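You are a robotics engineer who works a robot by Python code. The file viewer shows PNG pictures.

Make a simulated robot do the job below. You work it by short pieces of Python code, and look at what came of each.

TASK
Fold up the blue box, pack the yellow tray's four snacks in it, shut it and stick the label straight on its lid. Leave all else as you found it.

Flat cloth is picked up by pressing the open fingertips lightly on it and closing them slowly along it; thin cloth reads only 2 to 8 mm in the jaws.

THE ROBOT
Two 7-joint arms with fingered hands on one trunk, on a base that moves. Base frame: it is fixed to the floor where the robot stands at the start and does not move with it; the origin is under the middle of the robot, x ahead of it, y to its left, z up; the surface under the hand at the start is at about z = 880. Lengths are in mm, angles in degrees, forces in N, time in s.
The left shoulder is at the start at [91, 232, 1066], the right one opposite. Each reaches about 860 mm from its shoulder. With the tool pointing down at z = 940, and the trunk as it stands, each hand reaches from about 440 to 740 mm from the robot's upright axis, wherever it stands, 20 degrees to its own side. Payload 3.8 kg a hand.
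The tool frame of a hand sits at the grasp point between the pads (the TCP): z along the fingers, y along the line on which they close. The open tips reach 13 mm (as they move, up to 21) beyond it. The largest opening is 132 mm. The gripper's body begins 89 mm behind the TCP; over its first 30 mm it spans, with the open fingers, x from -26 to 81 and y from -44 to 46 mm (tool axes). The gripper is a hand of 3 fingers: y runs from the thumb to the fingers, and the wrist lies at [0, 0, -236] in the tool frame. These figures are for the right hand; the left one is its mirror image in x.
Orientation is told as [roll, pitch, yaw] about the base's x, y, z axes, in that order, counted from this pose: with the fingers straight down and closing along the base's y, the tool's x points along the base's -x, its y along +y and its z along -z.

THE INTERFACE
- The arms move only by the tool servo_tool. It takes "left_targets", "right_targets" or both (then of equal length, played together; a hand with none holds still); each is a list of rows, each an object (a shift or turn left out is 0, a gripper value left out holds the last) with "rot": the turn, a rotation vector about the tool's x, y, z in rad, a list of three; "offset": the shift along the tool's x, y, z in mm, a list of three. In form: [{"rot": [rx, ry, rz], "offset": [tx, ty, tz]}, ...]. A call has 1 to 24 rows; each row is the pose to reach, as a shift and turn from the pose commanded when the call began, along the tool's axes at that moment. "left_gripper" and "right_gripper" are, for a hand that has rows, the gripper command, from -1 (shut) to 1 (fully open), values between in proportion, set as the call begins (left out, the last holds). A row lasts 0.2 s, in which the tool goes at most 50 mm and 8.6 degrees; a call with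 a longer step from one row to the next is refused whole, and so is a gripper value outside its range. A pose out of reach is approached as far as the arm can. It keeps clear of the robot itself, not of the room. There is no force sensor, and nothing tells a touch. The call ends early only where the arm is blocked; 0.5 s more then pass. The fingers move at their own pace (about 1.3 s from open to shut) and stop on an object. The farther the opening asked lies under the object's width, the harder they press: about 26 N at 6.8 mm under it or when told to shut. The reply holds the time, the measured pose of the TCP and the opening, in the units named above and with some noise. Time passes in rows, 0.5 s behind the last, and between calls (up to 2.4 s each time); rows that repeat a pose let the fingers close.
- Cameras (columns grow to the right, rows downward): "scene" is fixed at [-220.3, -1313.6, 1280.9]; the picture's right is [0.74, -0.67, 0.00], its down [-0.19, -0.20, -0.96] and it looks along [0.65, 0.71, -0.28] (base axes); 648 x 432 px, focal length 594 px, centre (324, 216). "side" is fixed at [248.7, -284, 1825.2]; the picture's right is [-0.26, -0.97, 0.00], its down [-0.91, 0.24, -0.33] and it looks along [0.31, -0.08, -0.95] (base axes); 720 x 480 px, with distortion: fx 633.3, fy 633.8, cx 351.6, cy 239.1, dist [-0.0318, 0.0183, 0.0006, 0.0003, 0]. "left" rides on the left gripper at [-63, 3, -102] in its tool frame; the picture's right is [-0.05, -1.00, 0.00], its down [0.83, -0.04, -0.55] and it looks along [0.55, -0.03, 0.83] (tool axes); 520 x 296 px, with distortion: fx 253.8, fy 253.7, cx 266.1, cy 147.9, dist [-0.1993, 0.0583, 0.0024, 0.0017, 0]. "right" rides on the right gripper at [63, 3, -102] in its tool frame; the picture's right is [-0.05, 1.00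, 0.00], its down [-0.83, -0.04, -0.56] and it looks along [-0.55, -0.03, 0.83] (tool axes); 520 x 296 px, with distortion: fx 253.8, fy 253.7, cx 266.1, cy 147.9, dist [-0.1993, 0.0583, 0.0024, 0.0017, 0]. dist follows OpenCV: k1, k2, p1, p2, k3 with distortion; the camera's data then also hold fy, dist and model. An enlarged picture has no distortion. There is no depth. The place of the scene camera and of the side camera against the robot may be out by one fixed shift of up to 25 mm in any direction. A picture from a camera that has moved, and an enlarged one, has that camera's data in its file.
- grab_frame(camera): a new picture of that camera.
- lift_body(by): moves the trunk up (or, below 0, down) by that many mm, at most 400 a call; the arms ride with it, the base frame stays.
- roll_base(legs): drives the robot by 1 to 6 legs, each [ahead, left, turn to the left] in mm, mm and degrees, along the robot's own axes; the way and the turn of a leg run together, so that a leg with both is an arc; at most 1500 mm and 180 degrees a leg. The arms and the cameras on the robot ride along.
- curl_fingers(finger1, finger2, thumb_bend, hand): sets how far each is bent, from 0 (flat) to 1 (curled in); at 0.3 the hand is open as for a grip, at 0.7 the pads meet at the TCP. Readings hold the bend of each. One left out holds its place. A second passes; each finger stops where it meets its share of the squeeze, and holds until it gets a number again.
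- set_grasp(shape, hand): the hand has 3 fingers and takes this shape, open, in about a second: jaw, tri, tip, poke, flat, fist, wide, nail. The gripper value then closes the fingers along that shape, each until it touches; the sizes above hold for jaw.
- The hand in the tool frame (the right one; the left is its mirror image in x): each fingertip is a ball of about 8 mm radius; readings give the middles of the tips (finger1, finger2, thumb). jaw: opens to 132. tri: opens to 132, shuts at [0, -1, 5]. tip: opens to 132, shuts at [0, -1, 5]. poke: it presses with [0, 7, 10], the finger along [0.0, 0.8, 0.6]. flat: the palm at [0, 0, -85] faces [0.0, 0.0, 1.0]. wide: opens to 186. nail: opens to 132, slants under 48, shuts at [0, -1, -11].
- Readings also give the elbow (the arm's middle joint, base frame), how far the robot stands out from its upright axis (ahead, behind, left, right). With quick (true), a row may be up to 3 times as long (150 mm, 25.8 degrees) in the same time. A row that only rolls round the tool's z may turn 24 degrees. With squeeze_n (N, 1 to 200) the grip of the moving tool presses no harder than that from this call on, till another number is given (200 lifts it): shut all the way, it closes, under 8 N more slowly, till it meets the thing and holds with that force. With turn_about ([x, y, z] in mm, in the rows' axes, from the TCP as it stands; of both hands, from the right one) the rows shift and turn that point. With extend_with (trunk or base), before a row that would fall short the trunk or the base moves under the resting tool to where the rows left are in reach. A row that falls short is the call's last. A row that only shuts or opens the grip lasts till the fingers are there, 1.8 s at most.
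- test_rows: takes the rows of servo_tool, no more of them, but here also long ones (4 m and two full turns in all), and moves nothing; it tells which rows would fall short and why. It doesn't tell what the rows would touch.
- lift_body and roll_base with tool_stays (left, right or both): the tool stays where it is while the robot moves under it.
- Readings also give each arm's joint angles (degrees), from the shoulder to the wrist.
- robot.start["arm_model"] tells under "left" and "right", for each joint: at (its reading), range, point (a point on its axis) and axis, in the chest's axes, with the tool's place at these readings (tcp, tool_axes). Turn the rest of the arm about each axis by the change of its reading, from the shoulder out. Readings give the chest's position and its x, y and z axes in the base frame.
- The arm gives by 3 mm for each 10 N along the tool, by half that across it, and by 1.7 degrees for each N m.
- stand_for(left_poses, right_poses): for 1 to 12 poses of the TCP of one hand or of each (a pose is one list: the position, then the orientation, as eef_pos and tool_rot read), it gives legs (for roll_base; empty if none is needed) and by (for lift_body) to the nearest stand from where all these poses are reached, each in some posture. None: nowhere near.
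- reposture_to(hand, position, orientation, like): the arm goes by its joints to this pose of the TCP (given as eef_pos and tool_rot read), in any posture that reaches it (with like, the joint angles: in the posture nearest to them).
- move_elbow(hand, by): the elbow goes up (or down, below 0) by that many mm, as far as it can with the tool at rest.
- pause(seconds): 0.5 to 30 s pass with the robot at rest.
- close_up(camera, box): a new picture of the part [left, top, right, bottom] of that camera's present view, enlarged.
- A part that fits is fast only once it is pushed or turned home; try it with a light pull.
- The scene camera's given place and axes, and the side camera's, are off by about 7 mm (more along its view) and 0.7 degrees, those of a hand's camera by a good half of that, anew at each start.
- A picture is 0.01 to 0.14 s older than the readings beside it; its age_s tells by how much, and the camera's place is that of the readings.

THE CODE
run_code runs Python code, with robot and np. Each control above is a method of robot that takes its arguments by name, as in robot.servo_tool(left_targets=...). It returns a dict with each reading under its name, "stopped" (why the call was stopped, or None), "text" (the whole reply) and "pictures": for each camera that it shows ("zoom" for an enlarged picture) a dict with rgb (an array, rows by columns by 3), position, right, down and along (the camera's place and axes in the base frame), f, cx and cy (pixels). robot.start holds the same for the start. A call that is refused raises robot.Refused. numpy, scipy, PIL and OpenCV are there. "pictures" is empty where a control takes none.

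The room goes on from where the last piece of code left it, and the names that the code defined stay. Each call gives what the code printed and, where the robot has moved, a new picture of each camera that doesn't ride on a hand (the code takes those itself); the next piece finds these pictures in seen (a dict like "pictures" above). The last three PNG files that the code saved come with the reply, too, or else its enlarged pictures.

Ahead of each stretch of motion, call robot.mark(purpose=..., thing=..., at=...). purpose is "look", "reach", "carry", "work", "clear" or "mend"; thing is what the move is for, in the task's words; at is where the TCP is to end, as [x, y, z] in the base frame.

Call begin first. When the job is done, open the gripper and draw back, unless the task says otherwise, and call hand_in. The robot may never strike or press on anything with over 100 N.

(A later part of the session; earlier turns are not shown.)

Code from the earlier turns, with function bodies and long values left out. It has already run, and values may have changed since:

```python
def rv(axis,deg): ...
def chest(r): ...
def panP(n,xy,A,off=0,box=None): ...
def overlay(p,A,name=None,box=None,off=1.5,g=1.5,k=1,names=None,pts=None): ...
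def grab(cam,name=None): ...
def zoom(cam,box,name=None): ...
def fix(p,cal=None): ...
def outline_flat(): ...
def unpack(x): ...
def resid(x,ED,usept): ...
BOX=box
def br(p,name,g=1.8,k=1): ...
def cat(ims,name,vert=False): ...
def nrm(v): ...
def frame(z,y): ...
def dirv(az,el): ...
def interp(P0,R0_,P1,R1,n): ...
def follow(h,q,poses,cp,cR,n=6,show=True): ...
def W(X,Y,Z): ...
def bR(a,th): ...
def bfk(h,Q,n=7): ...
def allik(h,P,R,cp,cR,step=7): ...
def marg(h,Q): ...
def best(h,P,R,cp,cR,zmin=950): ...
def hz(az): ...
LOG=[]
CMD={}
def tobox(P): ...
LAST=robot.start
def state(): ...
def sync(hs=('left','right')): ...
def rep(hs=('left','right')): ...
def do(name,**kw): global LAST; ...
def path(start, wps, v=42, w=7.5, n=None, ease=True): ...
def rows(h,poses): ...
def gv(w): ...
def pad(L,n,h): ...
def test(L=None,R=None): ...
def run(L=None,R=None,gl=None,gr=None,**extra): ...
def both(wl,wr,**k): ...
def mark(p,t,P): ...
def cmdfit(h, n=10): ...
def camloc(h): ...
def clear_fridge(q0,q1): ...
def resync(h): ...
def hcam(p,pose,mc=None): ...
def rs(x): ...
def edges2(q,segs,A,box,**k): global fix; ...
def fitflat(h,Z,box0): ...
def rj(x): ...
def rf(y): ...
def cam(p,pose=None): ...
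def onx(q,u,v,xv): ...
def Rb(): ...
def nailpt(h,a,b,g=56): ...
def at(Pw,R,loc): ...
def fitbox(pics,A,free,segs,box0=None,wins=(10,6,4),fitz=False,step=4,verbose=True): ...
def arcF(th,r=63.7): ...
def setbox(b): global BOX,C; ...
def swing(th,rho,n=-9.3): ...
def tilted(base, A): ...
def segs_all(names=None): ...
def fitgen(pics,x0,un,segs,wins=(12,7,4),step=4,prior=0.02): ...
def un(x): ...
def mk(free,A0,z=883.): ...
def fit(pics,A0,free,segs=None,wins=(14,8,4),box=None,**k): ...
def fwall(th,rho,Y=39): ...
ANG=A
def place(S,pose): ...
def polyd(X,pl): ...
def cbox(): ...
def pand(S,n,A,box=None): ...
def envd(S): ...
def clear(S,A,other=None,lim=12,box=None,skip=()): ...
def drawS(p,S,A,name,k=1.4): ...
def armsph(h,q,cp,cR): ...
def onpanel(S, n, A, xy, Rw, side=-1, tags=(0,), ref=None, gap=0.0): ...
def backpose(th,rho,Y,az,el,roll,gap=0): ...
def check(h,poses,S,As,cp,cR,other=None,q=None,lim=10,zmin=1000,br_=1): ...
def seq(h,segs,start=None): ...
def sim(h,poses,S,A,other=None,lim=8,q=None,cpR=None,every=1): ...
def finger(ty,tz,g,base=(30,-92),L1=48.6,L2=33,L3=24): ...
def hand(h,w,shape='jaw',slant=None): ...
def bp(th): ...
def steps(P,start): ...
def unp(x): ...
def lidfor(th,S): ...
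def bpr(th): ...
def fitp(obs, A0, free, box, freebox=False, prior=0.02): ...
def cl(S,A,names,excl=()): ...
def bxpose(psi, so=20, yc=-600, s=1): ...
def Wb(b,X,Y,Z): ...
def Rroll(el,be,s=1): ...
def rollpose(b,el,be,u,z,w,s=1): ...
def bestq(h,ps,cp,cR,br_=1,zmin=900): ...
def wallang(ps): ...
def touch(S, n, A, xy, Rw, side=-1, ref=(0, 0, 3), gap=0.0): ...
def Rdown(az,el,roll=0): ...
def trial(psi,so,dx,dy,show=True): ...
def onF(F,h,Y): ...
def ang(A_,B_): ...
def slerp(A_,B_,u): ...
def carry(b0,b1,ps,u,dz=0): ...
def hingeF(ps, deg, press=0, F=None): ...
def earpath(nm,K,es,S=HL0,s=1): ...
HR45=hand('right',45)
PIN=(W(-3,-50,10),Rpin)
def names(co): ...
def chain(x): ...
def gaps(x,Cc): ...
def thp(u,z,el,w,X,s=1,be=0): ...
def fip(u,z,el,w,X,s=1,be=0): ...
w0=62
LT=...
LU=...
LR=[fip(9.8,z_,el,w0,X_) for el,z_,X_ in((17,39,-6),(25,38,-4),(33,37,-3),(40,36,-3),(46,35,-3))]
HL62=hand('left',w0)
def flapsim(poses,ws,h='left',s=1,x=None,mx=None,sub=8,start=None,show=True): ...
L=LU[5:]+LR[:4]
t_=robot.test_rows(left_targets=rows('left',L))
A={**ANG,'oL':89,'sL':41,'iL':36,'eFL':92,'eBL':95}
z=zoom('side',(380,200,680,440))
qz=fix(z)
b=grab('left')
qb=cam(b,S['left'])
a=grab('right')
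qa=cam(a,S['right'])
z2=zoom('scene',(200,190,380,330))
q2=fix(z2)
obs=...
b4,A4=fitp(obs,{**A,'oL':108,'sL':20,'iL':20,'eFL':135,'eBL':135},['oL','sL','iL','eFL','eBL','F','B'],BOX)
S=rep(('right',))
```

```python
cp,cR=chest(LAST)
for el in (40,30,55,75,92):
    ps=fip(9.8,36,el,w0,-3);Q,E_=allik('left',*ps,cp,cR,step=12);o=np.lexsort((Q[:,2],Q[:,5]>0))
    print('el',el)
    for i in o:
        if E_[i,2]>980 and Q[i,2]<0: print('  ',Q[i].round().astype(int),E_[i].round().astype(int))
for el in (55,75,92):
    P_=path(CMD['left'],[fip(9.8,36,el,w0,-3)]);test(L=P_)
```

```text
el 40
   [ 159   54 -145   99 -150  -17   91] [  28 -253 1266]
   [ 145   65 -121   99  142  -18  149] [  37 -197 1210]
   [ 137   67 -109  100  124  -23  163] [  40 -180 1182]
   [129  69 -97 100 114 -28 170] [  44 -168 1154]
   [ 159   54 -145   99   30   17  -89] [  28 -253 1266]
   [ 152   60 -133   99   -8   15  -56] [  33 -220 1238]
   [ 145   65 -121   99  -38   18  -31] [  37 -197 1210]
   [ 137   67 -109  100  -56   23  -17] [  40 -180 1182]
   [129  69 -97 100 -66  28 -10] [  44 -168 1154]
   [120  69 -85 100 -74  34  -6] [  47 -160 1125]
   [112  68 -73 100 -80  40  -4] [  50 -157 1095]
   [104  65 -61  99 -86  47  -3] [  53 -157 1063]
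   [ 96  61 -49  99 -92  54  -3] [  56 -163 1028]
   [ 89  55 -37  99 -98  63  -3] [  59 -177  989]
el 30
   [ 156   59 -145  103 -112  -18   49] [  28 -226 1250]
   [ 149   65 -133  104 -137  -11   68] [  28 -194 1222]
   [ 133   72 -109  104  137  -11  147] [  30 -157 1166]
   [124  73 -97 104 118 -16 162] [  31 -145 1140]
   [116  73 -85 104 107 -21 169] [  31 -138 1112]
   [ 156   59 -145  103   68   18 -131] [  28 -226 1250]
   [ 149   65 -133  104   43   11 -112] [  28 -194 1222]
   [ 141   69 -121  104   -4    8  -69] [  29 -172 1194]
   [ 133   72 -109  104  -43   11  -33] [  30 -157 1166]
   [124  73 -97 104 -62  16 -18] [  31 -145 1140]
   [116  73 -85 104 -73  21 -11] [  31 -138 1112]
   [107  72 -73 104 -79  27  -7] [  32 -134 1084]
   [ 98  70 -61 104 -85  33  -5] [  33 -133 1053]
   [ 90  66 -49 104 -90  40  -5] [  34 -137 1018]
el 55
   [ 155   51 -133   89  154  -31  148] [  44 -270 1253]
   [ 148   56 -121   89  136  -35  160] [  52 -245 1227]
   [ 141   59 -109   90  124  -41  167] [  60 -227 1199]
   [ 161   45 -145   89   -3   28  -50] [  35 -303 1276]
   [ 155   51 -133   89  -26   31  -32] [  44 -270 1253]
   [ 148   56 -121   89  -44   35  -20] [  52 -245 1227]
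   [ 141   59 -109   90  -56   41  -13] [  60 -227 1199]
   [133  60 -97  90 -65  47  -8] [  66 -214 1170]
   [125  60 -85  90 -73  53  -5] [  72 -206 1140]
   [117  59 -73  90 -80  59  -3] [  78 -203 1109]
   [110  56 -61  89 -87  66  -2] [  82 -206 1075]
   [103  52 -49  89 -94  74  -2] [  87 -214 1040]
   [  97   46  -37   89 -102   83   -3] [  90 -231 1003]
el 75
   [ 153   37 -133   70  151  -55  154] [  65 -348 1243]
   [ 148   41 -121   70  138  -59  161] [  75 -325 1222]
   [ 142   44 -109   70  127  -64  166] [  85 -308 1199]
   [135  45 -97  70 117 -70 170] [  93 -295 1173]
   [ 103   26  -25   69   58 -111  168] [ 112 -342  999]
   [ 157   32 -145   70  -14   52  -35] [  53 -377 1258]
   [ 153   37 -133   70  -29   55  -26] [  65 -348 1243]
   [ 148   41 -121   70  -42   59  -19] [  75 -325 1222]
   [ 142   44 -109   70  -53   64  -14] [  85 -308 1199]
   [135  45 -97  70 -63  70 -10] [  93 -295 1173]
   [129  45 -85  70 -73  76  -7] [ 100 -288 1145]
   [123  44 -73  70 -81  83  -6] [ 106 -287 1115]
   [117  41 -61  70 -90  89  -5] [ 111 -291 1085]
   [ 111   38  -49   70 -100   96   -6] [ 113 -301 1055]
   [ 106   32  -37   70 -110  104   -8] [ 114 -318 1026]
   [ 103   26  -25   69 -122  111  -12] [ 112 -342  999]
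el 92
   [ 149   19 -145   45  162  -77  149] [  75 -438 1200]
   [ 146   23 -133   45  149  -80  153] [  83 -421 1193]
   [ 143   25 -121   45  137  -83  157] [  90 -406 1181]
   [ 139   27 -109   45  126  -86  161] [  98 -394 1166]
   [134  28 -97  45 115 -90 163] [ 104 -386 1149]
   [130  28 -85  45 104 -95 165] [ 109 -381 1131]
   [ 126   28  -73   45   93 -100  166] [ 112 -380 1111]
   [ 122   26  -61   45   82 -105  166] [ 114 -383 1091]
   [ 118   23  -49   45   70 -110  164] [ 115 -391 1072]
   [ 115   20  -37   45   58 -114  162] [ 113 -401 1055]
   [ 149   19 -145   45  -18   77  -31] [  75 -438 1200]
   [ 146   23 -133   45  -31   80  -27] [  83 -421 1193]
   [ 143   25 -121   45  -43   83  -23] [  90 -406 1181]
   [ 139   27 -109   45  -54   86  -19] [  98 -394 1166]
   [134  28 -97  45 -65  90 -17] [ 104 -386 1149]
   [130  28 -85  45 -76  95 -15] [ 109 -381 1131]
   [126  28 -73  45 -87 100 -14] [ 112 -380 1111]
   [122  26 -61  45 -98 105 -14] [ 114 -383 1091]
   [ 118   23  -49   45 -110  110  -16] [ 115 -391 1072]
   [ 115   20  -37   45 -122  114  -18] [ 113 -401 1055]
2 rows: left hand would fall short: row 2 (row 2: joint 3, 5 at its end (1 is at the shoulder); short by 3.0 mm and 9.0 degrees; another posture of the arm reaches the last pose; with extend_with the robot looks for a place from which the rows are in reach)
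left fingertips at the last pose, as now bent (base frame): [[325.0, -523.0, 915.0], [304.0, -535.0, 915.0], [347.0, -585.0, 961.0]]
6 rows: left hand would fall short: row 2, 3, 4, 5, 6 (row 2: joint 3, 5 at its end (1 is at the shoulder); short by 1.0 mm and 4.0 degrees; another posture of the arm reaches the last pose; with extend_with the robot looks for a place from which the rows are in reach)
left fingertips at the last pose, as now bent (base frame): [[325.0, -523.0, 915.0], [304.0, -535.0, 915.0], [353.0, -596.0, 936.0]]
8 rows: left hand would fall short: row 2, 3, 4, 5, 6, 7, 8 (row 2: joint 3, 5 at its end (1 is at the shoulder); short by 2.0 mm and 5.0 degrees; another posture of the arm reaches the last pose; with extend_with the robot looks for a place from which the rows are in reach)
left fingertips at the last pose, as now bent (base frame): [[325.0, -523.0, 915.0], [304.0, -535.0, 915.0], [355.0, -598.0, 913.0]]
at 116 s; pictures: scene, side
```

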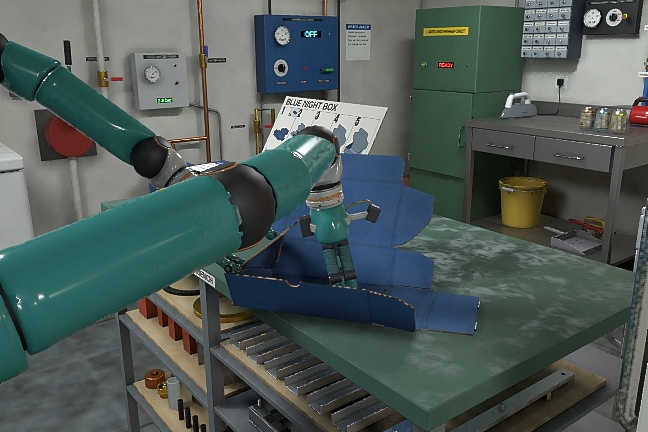

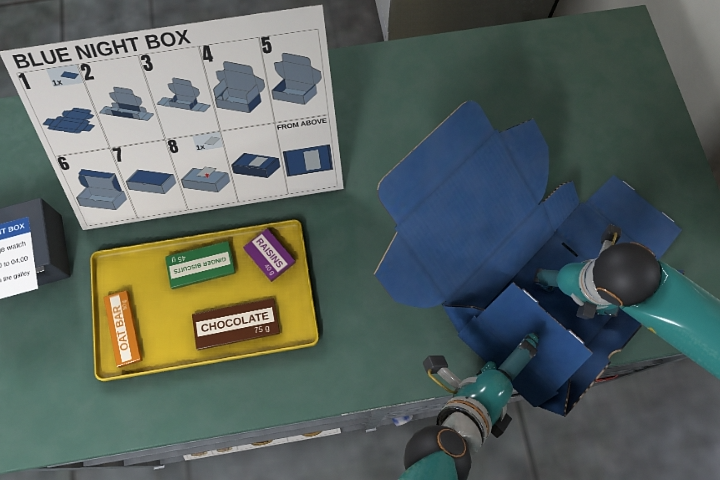

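```python
B30=dict(BOX)
def handw(h,w):
    # wide shape: straight fingers splayed out
    S=hand(h,132);m=S[:,4]<=4
    for sy in(1,-1):
        k=m&(S[:,1]*sy>0);a0=np.arctan2(74-30,97);a1=np.arcsin((w/2+8-30)/106.5);d=a1-a0
        y=S[k,1]*sy-30;z=S[k,2]+92;S[k,1]=sy*(30+y*np.cos(d)+z*np.sin(d));S[k,2]=-92-y*np.sin(d)+z*np.cos(d)
    return S
print(handw('right',186)[handw('right',186)[:,4]<=2].round(1))
def Rspan(el,roll=0,yaw=0): return Rb()@rv([0,0,1],yaw)@frame(dirv(90,el),hz(180))@rv([0,0,1],roll)
AU={**ANG,'B':89,'F':89,'eFR':35,'eBR':35,'eFL':90,'eBL':90,'oL':90}
for psi,cx,cy in((0,365,-605),(8,365,-610),(-6,365,-600)):
    setbox({'c':np.array([cx,cy,883.]),'yaw':psi});print(psi)
    for el in (30,40,50):
        ps=at(W(0,-106,44),Rspan(el),(0,0,0));r=bestq('right',ps,cp,cR,zmin=1050);S_=handw('right',152)
        print('  R',el,None if r is None else (r[0].round().astype(int),clear(np.vstack([place(S_,ps),armsph('right',r[0],cp,cR)]),AU,lim=12)))
    for el,u in ((5,70),(10,11),(45,10),(92,10)):
        r=bestq('left',fip(u,38,el,62,0),cp,cR,zmin=1050);print('  L',el,None if r is None else r[0].round().astype(int))
setbox(B30)
```

```text
[[  12.   101.   -12.6    7.8    0. ]
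 [  12.   109.5   -9.9    2.2    0. ]
 [ -12.   101.   -12.6    7.8    1. ]
 [ -12.   109.5   -9.9    2.2    1. ]
 [   0.  -101.5  -13.6    8.6    2. ]
 [   0.  -110.   -10.9    2.2    2. ]]
0
  R 30 (array([116,  60, -97,  54,  -9,  70,  -2]), 'F:f2 -0.2, F:fing -5.1, B:th -0.1, B:thumb -2.8, eFR:f1 0.6, eFR:fing -6.3, eBR:th 2.6, eBR:thumb -4.8, dR:thumb 11.9')
  R 40 (array([120,  59, -97,  56, -21,  69,   6]), 'F:f2 -0.2, F:fing -6.8, B:th -0.1, B:thumb -3.5, eFR:f1 0.4, eFR:fing -7.9, eBR:th 2.6, eBR:thumb -5.5, dR:thumb 6.7')
  R 50 (array([124,  58, -97,  57, -32,  71,  14]), 'F:f2 -0.2, F:fing -9.3, B:th -0.1, B:thumb -4.1, lid:thumb 8.4, eFR:f1 0.5, eFR:fing -7.7, eBR:th 2.7, eBR:thumb -6.7, dR:thumb 1.2')
  L 5 [ 112   58 -109   41   27   86 -109]
  L 10 [107  58 -85  52   3  72 -99]
  L 45 [126  55 -97  57 -27  68 -75]
  L 92 [ 136   29 -109   38  -56   88  -57]
8
  R 30 (array([114,  41, -97,  16,  -8,  96,  -9]), 'F:f2 -0.2, F:fing -5.1, B:th -0.1, B:thumb -2.8, eFR:f1 0.6, eFR:fing -6.3, eBR:th 2.6, eBR:thumb -4.8, dR:thumb 11.9')
  R 40 (array([119,  46, -97,  28, -19,  88,  -4]), 'F:f2 -0.2, F:fing -6.8, B:th -0.1, B:thumb -3.5, eFR:f1 0.4, eFR:fing -7.9, eBR:th 2.6, eBR:thumb -5.5, dR:thumb 6.7')
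  R 50 (array([ 126,   46, -109,   34,  -18,   84,   -1]), 'F:f2 -0.2, F:fing -9.3, B:th -0.1, B:thumb -4.1, lid:thumb 8.4, eFR:f1 0.5, eFR:fing -7.7, eBR:th 2.7, eBR:thumb -6.7, dR:thumb 1.2')
  L 5 [ 101   72  -85   70   12   62 -106]
  L 10 [ 105   68  -85   73    5   53 -100]
  L 45 [114  61 -73  72 -51  63 -53]
  L 92 [ 137   31 -109   44  -56   87  -45]
-6
  R 30 (array([110,  67, -85,  68, -20,  58,   9]), 'F:f2 -0.2, F:fing -5.1, B:th -0.1, B:thumb -2.8, eFR:f1 0.6, eFR:fing -6.3, eBR:th 2.6, eBR:thumb -4.8, dR:thumb 11.9')
  R 40 (array([114,  65, -85,  69, -33,  61,  19]), 'F:f2 -0.2, F:fing -6.8, B:th -0.1, B:thumb -3.5, eFR:f1 0.4, eFR:fing -7.9, eBR:th 2.6, eBR:thumb -5.5, dR:thumb 6.7')
  R 50 (array([118,  63, -85,  68, -44,  65,  28]), 'F:f2 -0.2, F:fing -9.3, B:th -0.1, B:thumb -4.1, lid:thumb 8.4, eFR:f1 0.5, eFR:fing -7.7, eBR:th 2.7, eBR:thumb -6.7, dR:thumb 1.2')
  L 5 None
  L 10 None
  L 45 [ 128   47 -109   40  -14   79  -87]
  L 92 [ 138   25 -121   33  -45   87  -68]
at 116 s; pictures: none, as the robot has not moved
```

```python
setbox(B30);l0=CMD['left']
LB=[fip(10,37,33,w0,-3),fip(10.5,38,25,w0,-4),fip(13,40,17,w0,-6),fip(26,42,11,w0,-8),thp(45,121,9,w0,-10),thp(68,123,9,w0,-10),thp(90,135,10,w0,-12)]
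xs,mx=flapsim(LB,[w0]*len(LB),x=[91,35,35],mx=[105,30,28],start=l0)
B0={'c':np.array([358.,-603,883]),'yaw':0.}
setbox(B0);LPIN=(W(-8,32,10),Rb()@Rroll(90,12));LH=(W(-45,120,200),Rb()@Rroll(68,16));setbox(B30)
print(steps(LB,l0))
def Rae(az,el): return frame(dirv(az,el),[0,0,-1])
for az1,el1,az2,el2 in((-50,18,-45,42),(-42,18,-38,42),(-35,18,-30,42),(-58,18,-52,42),(-28,18,-25,42)):
    w1=(W(-20,222,150),Rae(az1,el1));w2=(W(-30,205,205),Rae(az2,el2))
    P_=LB+path(LB[-1],[w1,w2,LH],w=8.4,v=46,ease=False);o=[]
    for rl in(60,-60):
        t_=robot.test_rows(left_targets=rows('left',P_+[(LH[0],LH[1]@rv([0,0,1],rl))]));o.append(t_['text'].split('\n')[0][:110])
    print(az1,az2,len(P_),o)
```

```text
[89. 35. 31.] 155 ['i:th', 'o:f1', 'o:f2'] gap -0.0
[88. 28. 25.] 140 ['i:th', 'o:f1', 'o:f2'] gap -0.0
[85. 22. 20.] 126 ['i:th', 'o:f1', 'o:f2'] gap -0.0
[68. 27. 24.] 120 ['i:th', 'o:f1', 'o:f2'] gap -0.0
[56. 21. 19.] 97 ['i:th'] gap -0.0
[56. 21. 19.] 96 [] gap 22.0
[56. 21. 19.] 96 [] gap 45.1
[(6, np.float64(7.0)), (6, np.float64(8.0)), (9, np.float64(8.0)), (17, np.float64(6.0)), (32, np.float64(2.0)), (23, np.float64(0.0)), (26, np.float64(1.0))]
-50 -45 17 ['left hand would fall short: row 9 (row 9: joint 1 at its end (1 is at the shoulder); short by 4.0 mm and 1.0 d', 'left hand would fall short: row 9 (row 9: joint 1 at its end (1 is at the shoulder); short by 4.0 mm and 1.0 d']
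-42 -38 19 ['every row is in reach', 'every row is in reach']
-35 -30 20 ['every row is in reach', 'every row is in reach']
-58 -52 16 ['left hand would fall short: row 9, 10, 11, 12, 13, 14, 15, 16, 17 (row 9: joint 1, 3, 5 at its end (1 is at th', 'left hand would fall short: row 9, 10, 11, 12, 13, 14, 15, 16, 17 (row 9: joint 1, 3, 5 at its end (1 is at th']
-28 -25 22 ['every row is in reach', 'every row is in reach']
at 116 s; pictures: scene, side
```

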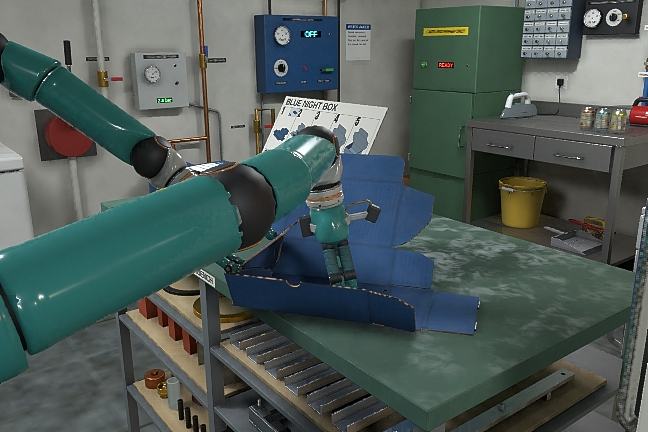

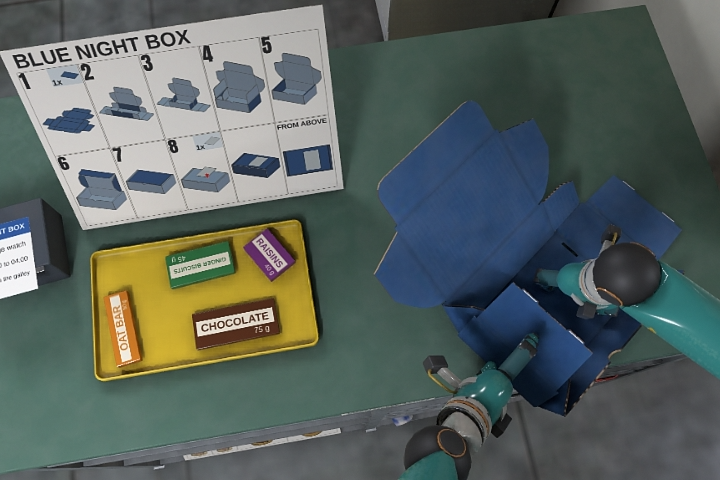

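```python
LB=[fip(10,37,33,w0,-3,be=2),fip(11,38,26,w0,-4,be=5),fip(15,40,20,w0,-6,be=9),fip(28,42,15,w0,-8,be=13),thp(42,121,13,w0,-10,be=18),thp(68,128,14,w0,-12,be=22)]
w1=(W(-20,215,150),Rae(-35,22));w2=(W(-30,200,205),Rae(-33,44))
P_=LB+path(LB[-1],[w1,w2],w=8.4,v=46,ease=False)
print(steps(P_,l0))
AS={**ANG,'oL':56,'sL':17,'iL':16}
print([clear(place(HL62,p),AS,place(HR45,PIN),lim=15) for p in P_[5:]])
ok=True
for rl in(60,-60):
    t_=robot.test_rows(left_targets=rows('left',P_+path(P_[-1],[LH],w=8.4,ease=False)+[(LH[0],LH[1]@rv([0,0,1],rl))]));print(t_['text'].split('\n')[0][:200]);ok&='every row' in t_['text']
assert ok
mark('mend','left side wall of the blue box',P_[-1][0])
r=run(L=P_)
S=rep(('left',))
z=zoom('side',(380,200,680,440));qz=fix(z);overlay(qz,AS,'o2.png',k=1.5,off=0)
z2=zoom('scene',(180,170,380,330));overlay(fix(z2),AS,'o3.png',k=1.3,off=0,names=['floor','oL','sL','iL','eFL','eBL','B','F'])
```

```text
[(6, np.float64(7.3)), (6, np.float64(7.6)), (9, np.float64(7.2)), (17, np.float64(6.4)), (33, np.float64(5.4)), (28, np.float64(4.1)), (46, np.float64(8.1)), (29, np.float64(8.0)), (22, np.float64(8.4)), (22, np.float64(8.4))]
['iL:th 13.4', '', '', '', '']
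every row is in reach
every row is in reach
NOTE ["left joints allow a turn about the tool's z of: [210.0, -130.0]"]
t 118.3 stopped None base [-295.0, -589.9, -0.1] chest [-252.4, -584.8, 1052.9]
left tcp [ 252.8 -477.8 1084.6] rpy [-46.    0.1  57.1] lag [-1.6  0.5  0.6] rotlag [-0.1  0.1  0.1] w 62.1 jaw [0.51, 0.51, 0.51]
   q [120.  78. -54. 118. -94.  72.  41.] elbow [9.7, -124.8, 1142.4] tips [[-12.1, 38.5, 5.0], [12.6, 39.4, 5.2], [0.8, -40.0, 4.6]] 
   tips in box [[-30.9, 227.3, 174.4], [-53.1, 216.5, 173.7], [-17.7, 173.2, 231.2]]
at 118 s; pictures: scene, side, o2.png, o3.png
```

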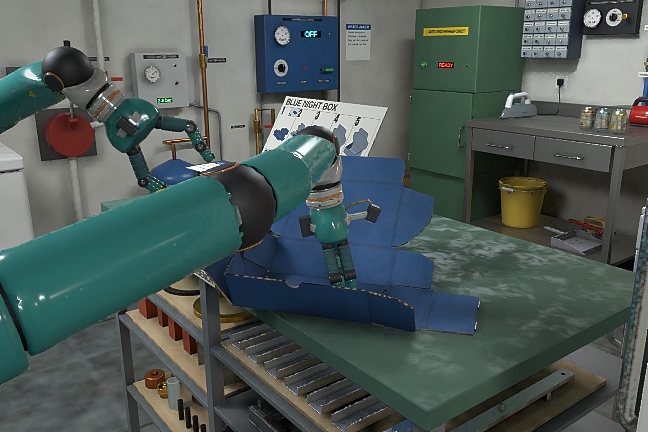

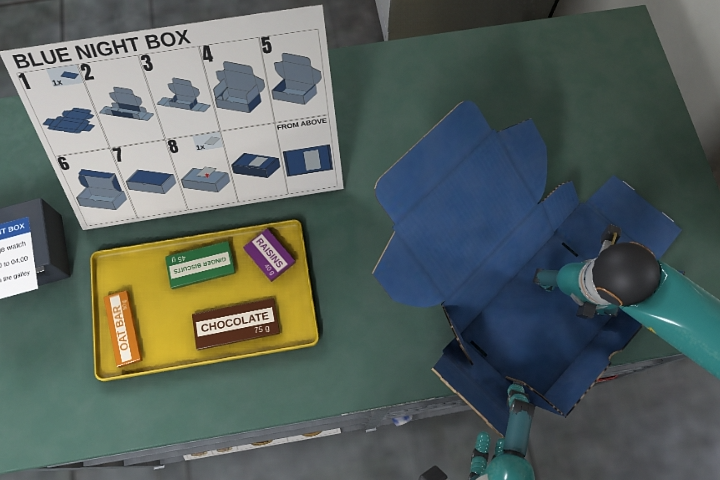

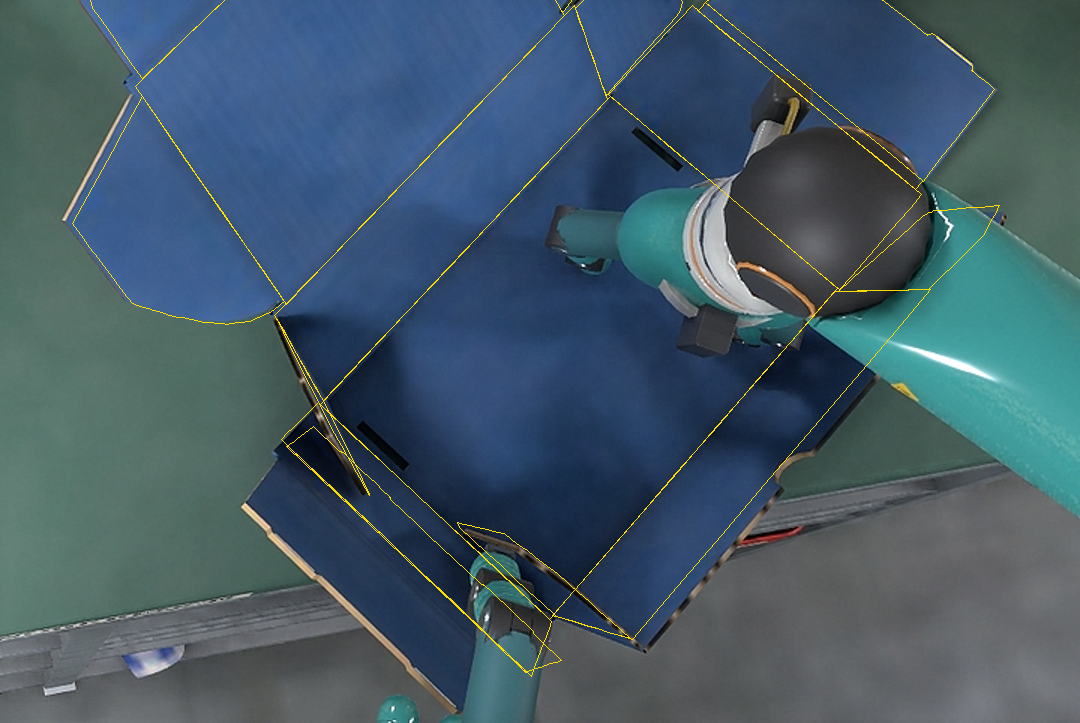

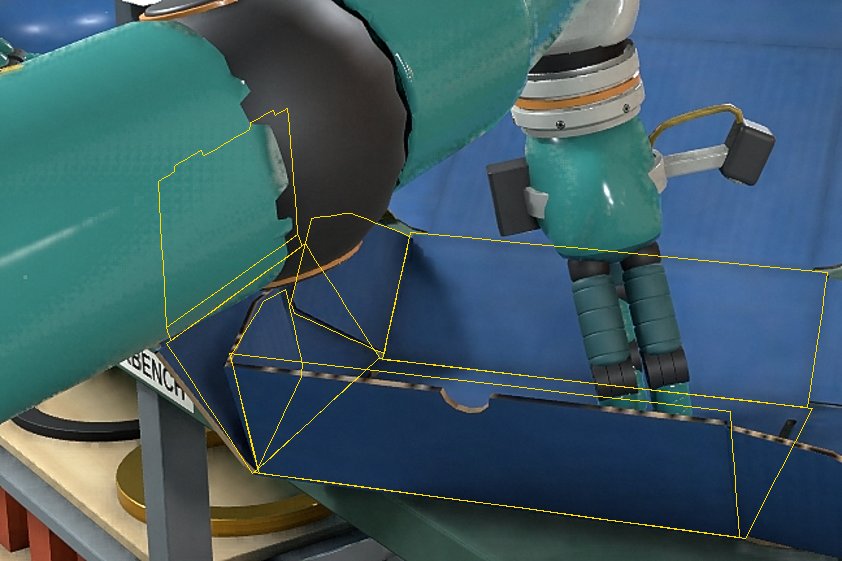

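```python
ANG.update(B=52,F=66,oL=48,sL=14,iL=13,eFL=80,eBL=63)
setbox(B30);g0=CMD['right']
def spread(a_,Z,lean=6): return (W(1,-48,Z),Rb()@rv([0,0,1],a_)@frame(dirv(-90,90-lean),hz(180)))
T1=[(g0[0]+[0,0,12],g0[1]),spread(24,28,9),spread(22,28,8),spread(18,25,7),spread(13,22),spread(8,21)]
us=np.cumsum([.5,1,1,1,1,1,.5])/6
T2=[carry(B30,B0,T1[-1],u) for u in us]
print(steps(T1+T2,g0));H132=hand('right',132)
for p in T1[1:]: print(clear(place(H132,p),ANG,lim=5))
t_=robot.test_rows(right_targets=rows('right',T1+T2));print(t_['text'].split('\n')[0]);assert 'every row is in reach' in t_['text']
mark('carry','blue box',T2[-1][0])
r=run(R=T1+T2,gr=132)
setbox(B0);S=rep(('right',))
z=zoom('side',(340,100,720,480));qz=fix(z);overlay(qz,ANG,'o2.png',k=1.8,off=0)
```

```text
[(12, np.float64(0.0)), (8, np.float64(1.3)), (0, np.float64(2.2)), (3, np.float64(4.1)), (3, np.float64(5.1)), (1, np.float64(5.0)), (4, np.float64(2.5)), (8, np.float64(5.0)), (9, np.float64(5.0)), (9, np.float64(5.0)), (9, np.float64(5.0)), (9, np.float64(5.0)), (5, np.float64(2.5))]
F:f2 -0.9, F:fing 3.7, B:th 4.9
F:f2 -1.6, F:fing 3.2, B:th 4.1
F:f2 -2.2, F:fing 1.2, B:th 0.8
floor:f2 5.0, F:f2 -3.2, F:fing -0.6, B:th -2.2, B:thumb 3.9
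floor:f2 4.0, F:f2 -3.8, F:fing -1.1, B:th -2.2, B:thumb 2.3
every row is in reach
NOTE ["right joints allow a turn about the tool's z of: [140.0, -200.0]"]
t 121.4 stopped None base [-295.0, -589.9, -0.1] chest [-250.8, -586.2, 1053.2]
right tcp [ 359.7 -650.6  899.9] rpy [-0.3  6.2 98.2] lag [ 0.7  0.4 -0.1] rotlag [-0.2 -0.3  0.2] w 131.6 jaw [0.3, 0.29, 0.3]
   q [128.  31. -87.  45. -80.  94.  34.] elbow [115.1, -804.9, 1121.0] tips [[11.9, 73.9, 4.8], [-12.5, 75.0, 4.9], [0.2, -75.6, 4.3]] 
   tips in box [[-69.7, -70.4, 17.0], [-74.2, -46.6, 14.3], [76.6, -37.4, 17.0]]
at 121 s; pictures: scene, side, o2.png
```

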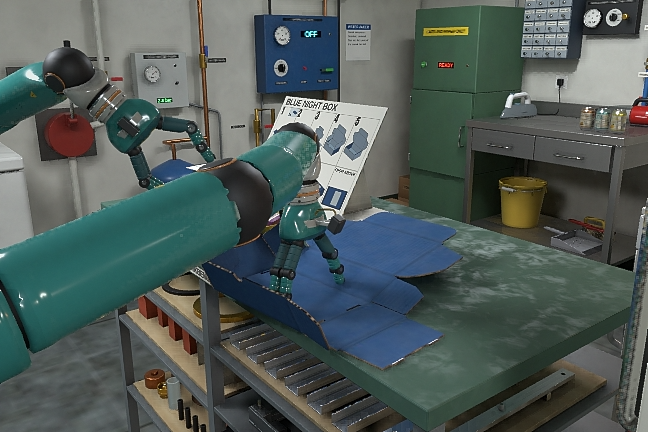

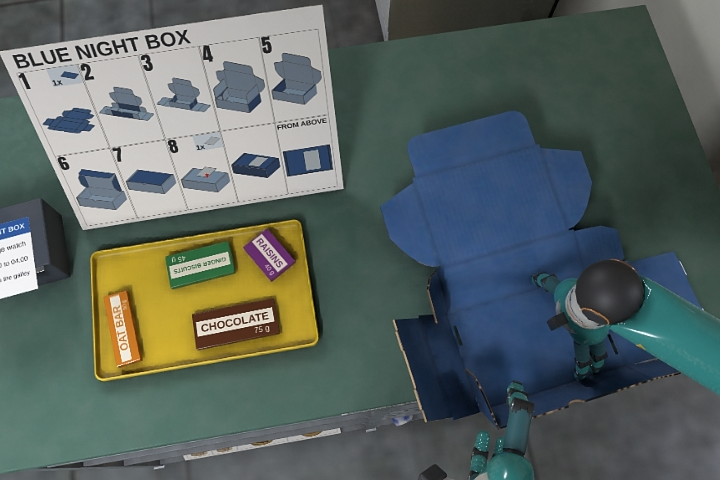

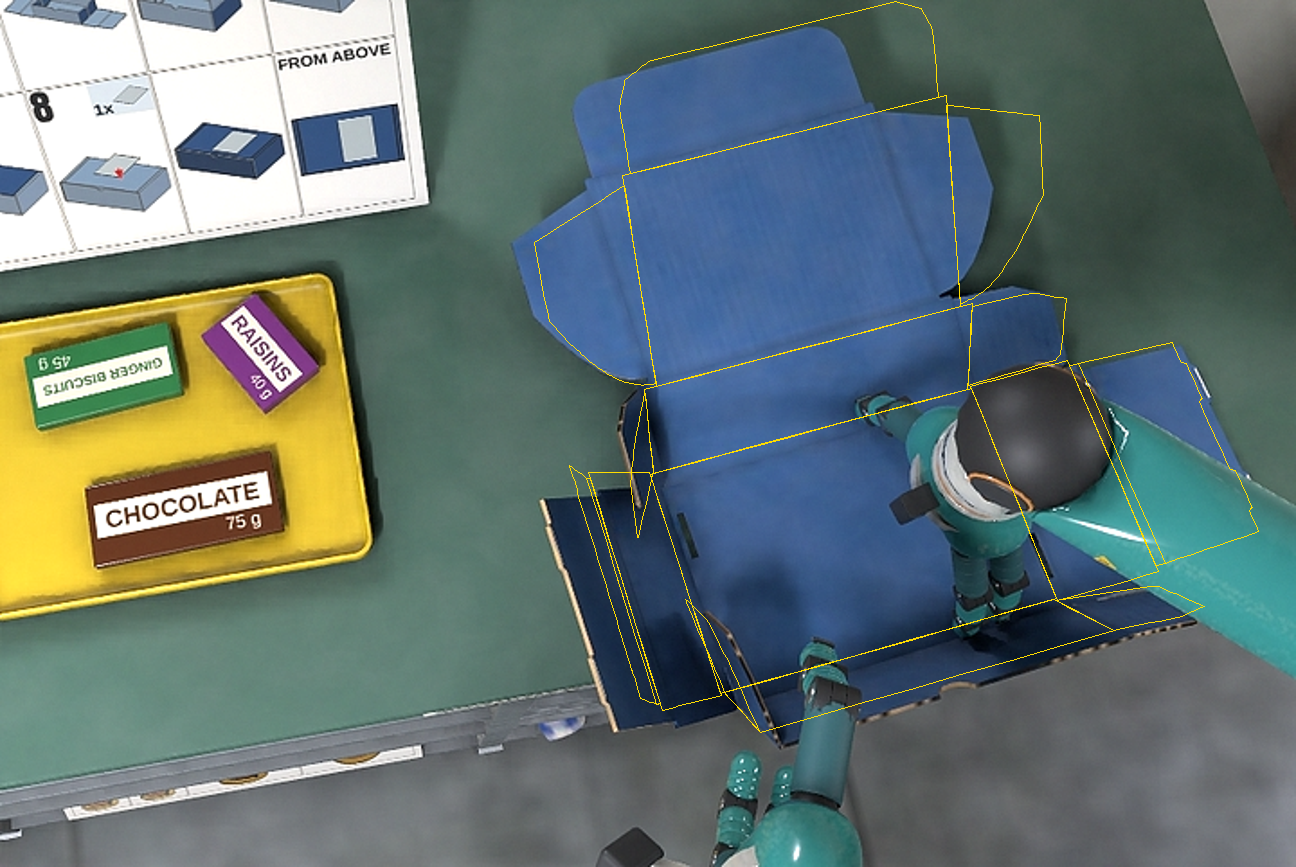

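```python
g0=CMD['right']
setbox(B0)
Rf=Rdown(85,54)
tgt=(W(-60,-85,120),slerp(g0[1],Rf,0.4))
R1=[(g0[0]+[0,0,3],g0[1]),(g0[0]+[0,0,12],g0[1])]+path((g0[0]+[0,0,12],g0[1]),[(W(-8,-55,80),slerp(g0[1],Rf,0.15)),tgt],w=8.4,ease=False)
print(ang(g0[1],Rf),steps(R1,g0))
t_=robot.test_rows(right_targets=rows('right',R1));print(t_['text'].split('\n')[0]);assert 'every row is in reach' in t_['text']
mark('clear','blue box',R1[-1][0])
r=run(R=R1,gr=0)
S=rep(('right',))
z=zoom('side',(340,80,720,480));qz=fix(z)
res=[]
for B_ in (34,42,50):
    b3,A3=fit([qz],{**ANG,'B':B_,'F':60},['B','lid','F'],segs=segs_all(['iR','eBR','dL','dR','F','tuck']),wins=(16,8,3),box={'c':B0['c']+[-4,0,0],'yaw':0})
    res.append((b3,A3))
b3,A3=res[1]
overlay(qz,A3,'o2.png',k=1.8,off=0,box=b3)
```

```text
85.68649571943502 [(3, np.float64(0.0)), (9, np.float64(0.0)), (26, np.float64(6.9)), (25, np.float64(6.9)), (23, np.float64(6.9)), (23, np.float64(6.9)), (23, np.float64(6.9))]
every row is in reach
NOTE ["right joints allow a turn about the tool's z of: [160.0, -190.0]"]
t 124.0 stopped None base [-295.0, -589.9, -0.1] chest [-250.7, -586.1, 1053.2]
right tcp [ 296.5 -689.1  998.6] rpy [-13.3  -2.3 128.5] lag [-1.5 -1.1 -0.4] rotlag [ 0.  -0.2  0.3] w 60.6 jaw [0.53, 0.54, 0.49]
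   q [131.  60. -77.  84. -74.  87.  17.] elbow [74.1, -957.1, 1165.0] tips [[12.2, 35.7, 4.8], [-12.6, 34.2, 5.1], [0.1, -42.5, 3.4]] 
   tips in box [[-80.6, -116.2, 106.2], [-94.8, -95.8, 107.3], [-28.3, -60.1, 126.1]]
['B', 'lid', 'F'] [212] [ 349.8 -608.1    1.2   28.3  -11.    65.9] rms 0.33
['B', 'lid', 'F'] [212] [ 349.8 -608.1    1.2   28.3  -11.    65.9] rms 0.33
['B', 'lid', 'F'] [212] [ 349.8 -608.1    1.2   28.3  -11.    65.9] rms 0.33
at 124 s; pictures: scene, side, o2.png
```

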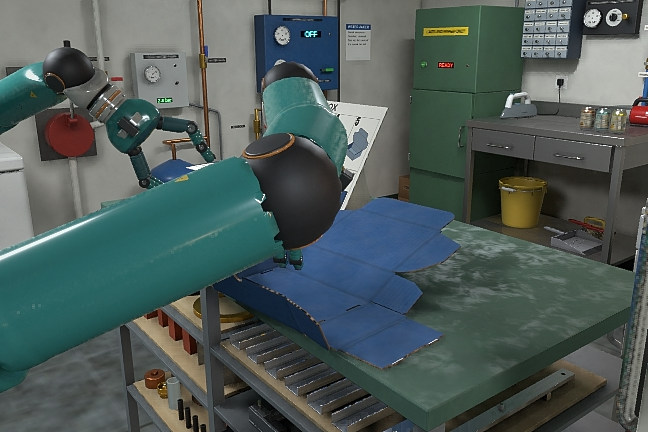

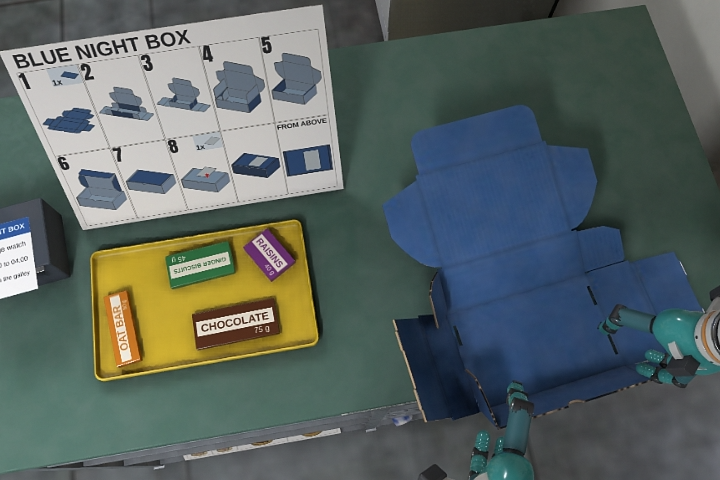

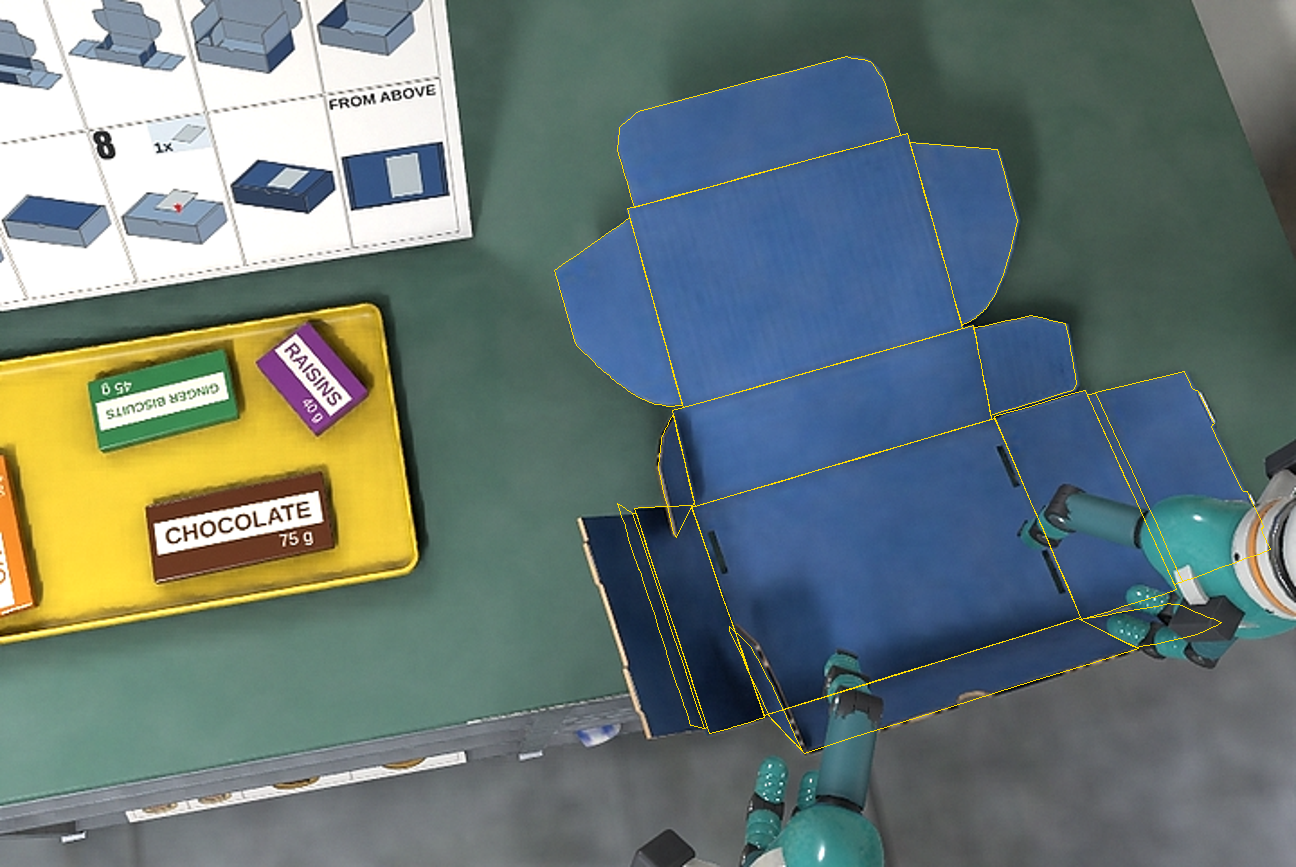

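```python
setbox(b3);B0=dict(BOX);ANG.update(B=28.3,F=65.9,lid=-11,oL=44,sL=12,iL=12,eFL=82,eBL=62)
print([ (n_,r_.get('t'),r_.get('left_grip_width'),r_.get('right_grip_width')) for n_,r_ in LOG[-40:-14]])
cp,cR=chest(LAST)
def thumbpose(T,el,roll,yaw,w):
    S_=handw('right',w) if w>132 else hand('right',w);return at(W(*T),Rspan(el,roll,yaw),S_[S_[:,4]==2][0,:3])
print(tobox(thumbpose((120,-110,14),28,35,14,100)[0]).round(),tobox(thumbpose((120,-110,14),28,-35,14,100)[0]).round())
def mg(h,ps,cp_):
    r=bestq(h,ps,cp_,cR,zmin=1080);return '-' if r is None else '%d/%d'%(r[0][3],r[0][5])
for dx in (80,110,140):
    cp_=cp+[dx,-10,0];setbox(B0);o=[dx,'hook']
    o+=[mg('right',thumbpose(T,28,rl,14,100),cp_) for T,rl in(((120,-195,14),35),((120,-110,14),35))]
    o+=['span',mg('right',(W(0,-106,44),Rspan(35)),cp_),'Lroll']+[mg('left',fip(u,38,el,62,0),cp_) for el,u in((20,50),(45,10),(92,10))]
    o+=['Lpin',mg('left',(W(-8,32,10),Rb()@Rroll(90,12)),cp_)]
    for psi in(-30,-40):
        setbox(bxpose(psi,35,-590,s=-1));o+=['|',psi,BOX['c'][:2].round()]+[mg('right',p,cp_) for p in(thp(160,-28,0,62,-36,-1),thp(90,84,0,62,-32,-1),fip(10,36,30,62,0,-1),fip(10,36,92,20,0,-1))]+['Lpin',mg('left',(W(-8,50,10),frame(dirv(0,80),hz(90))),cp_)]
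    print(*o)
setbox(B0)
```

```text
[('servo_tool', 10.2, 36.4, 131.8), ('reposture_to', 13.8, 36.4, 131.8), ('servo_tool', 15.9, 36.4, 131.8), ('servo_tool', 17.0, 36.4, 131.8), ('servo_tool', 18.0, 36.4, 130.6), ('servo_tool', 19.2, 38.6, 132.0), ('servo_tool', 21.1, 35.2, 132.0), ('servo_tool', 24.8, 34.2, 131.6), ('servo_tool', 26.5, 40.5, 131.6), ('roll_base', 28.0, 40.5, 130.9), ('servo_tool', 29.5, 40.5, 129.6), ('servo_tool', 32.2, 43.1, 132.0), ('servo_tool', 35.0, 42.8, 131.9), ('servo_tool', 37.2, 42.9, 88.3), ('servo_tool', 41.2, 42.6, 90.3), ('servo_tool', 43.3, 43.6, 91.0), ('servo_tool', 46.4, 42.2, 89.4), ('servo_tool', 49.2, 42.2, 46.8), ('roll_base', 55.2, 42.8, 0.1), ('servo_tool', 58.2, 96.7, 0.1), ('servo_tool', 61.5, 98.3, 0.1), ('servo_tool', 66.5, 98.3, 0.1), ('servo_tool', 70.3, 98.7, 0.1), ('servo_tool', 71.6, 99.9, 0.1), ('servo_tool', 75.9, 98.4, 0.1), ('servo_tool', 78.3, 98.3, 0.1)]
[  70. -110.   46.] [  78. -141.  -14.]
80 hook - 36/90 span 88/56 Lroll 88/56 92/60 81/84 Lpin 92/73 | -30 [ 374. -590.] - 131/31 124/6 89/83 Lpin 80/74 | -40 [ 385. -590.] 125/78 136/46 123/16 89/83 Lpin 74/75
110 hook 43/94 54/81 span 96/54 Lroll 96/53 100/61 89/82 Lpin 99/81 | -30 [ 374. -590.] 121/65 - 122/11 97/82 Lpin 89/74 | -40 [ 385. -590.] - 141/46 130/19 97/81 Lpin 83/74
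140 hook 58/86 67/75 span 104/51 Lroll 104/50 107/58 97/81 Lpin 106/81 | -30 [ 374. -590.] 120/82 - 129/12 104/80 Lpin 96/73 | -40 [ 385. -590.] - - 136/25 104/80 Lpin 91/74
at 124 s; pictures: none, as the robot has not moved
```

```python
mark('reach','floor of the blue box',W(-8,32,10))
r=do('roll_base',legs=[[120,-10,0]],tool_stays='right')
resync('left');resync('right');S=rep()
z=zoom('side',(340,80,720,480));qz=fix(z)
b3,A3=fit([qz],ANG,['B','lid','F'],segs=segs_all(['iR','eBR','dL','dR','F','tuck']),wins=(8,3))
b=grab('left');qb=cam(b);a=grab('right');qa=cam(a)
cat([overlay(qb,A3,None,k=1.6,off=0,box=b3),overlay(qa,A3,None,k=1.6,off=0,box=b3)],'o1.png',vert=True)
```

```text
t 127.6 stopped None base [-178.4, -598.4, 0.1] chest [-130.5, -595.6, 1052.3]
left tcp [ 374.8 -486.9 1083.3] rpy [-46.1   0.1  57.3] lag [ 1.4 -1.5 -0.9] rotlag [0. 0. 0.] w 62.1 jaw [0.51, 0.51, 0.51]
   q [119.  78. -54. 118. -94.  72.  41.] elbow [128.5, -132.5, 1145.2] tips [[-12.1, 38.5, 5.0], [12.6, 39.4, 5.2], [0.8, -40.0, 4.6]] 
   tips in box [[15.2, 143.5, 173.1], [1.0, 123.3, 172.3], [53.0, 102.7, 229.9]]
right tcp [ 297.6 -688.2  999.4] rpy [-13.3  -2.3 128.6] lag [ 0.3 -0.7 -0.1] rotlag [0. 0. 0.] w 0.3 jaw [0.73, 0.73, 0.71]
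   q [133.  69. -74. 112. -71.  85.  37.] elbow [160.0, -1006.2, 1183.6] tips [[12.9, 1.5, 4.2], [-12.1, 1.7, 4.4], [0.4, -1.2, 2.7]] 
   tips in box [[-46.6, -89.3, 115.5], [-61.9, -69.5, 116.2], [-52.3, -78.1, 118.0]]
['B', 'lid', 'F'] [223] [ 349.8 -608.1    1.2   28.3  -10.9   65.9] rms 0.30
at 130 s; pictures: scene, side, o1.png
```

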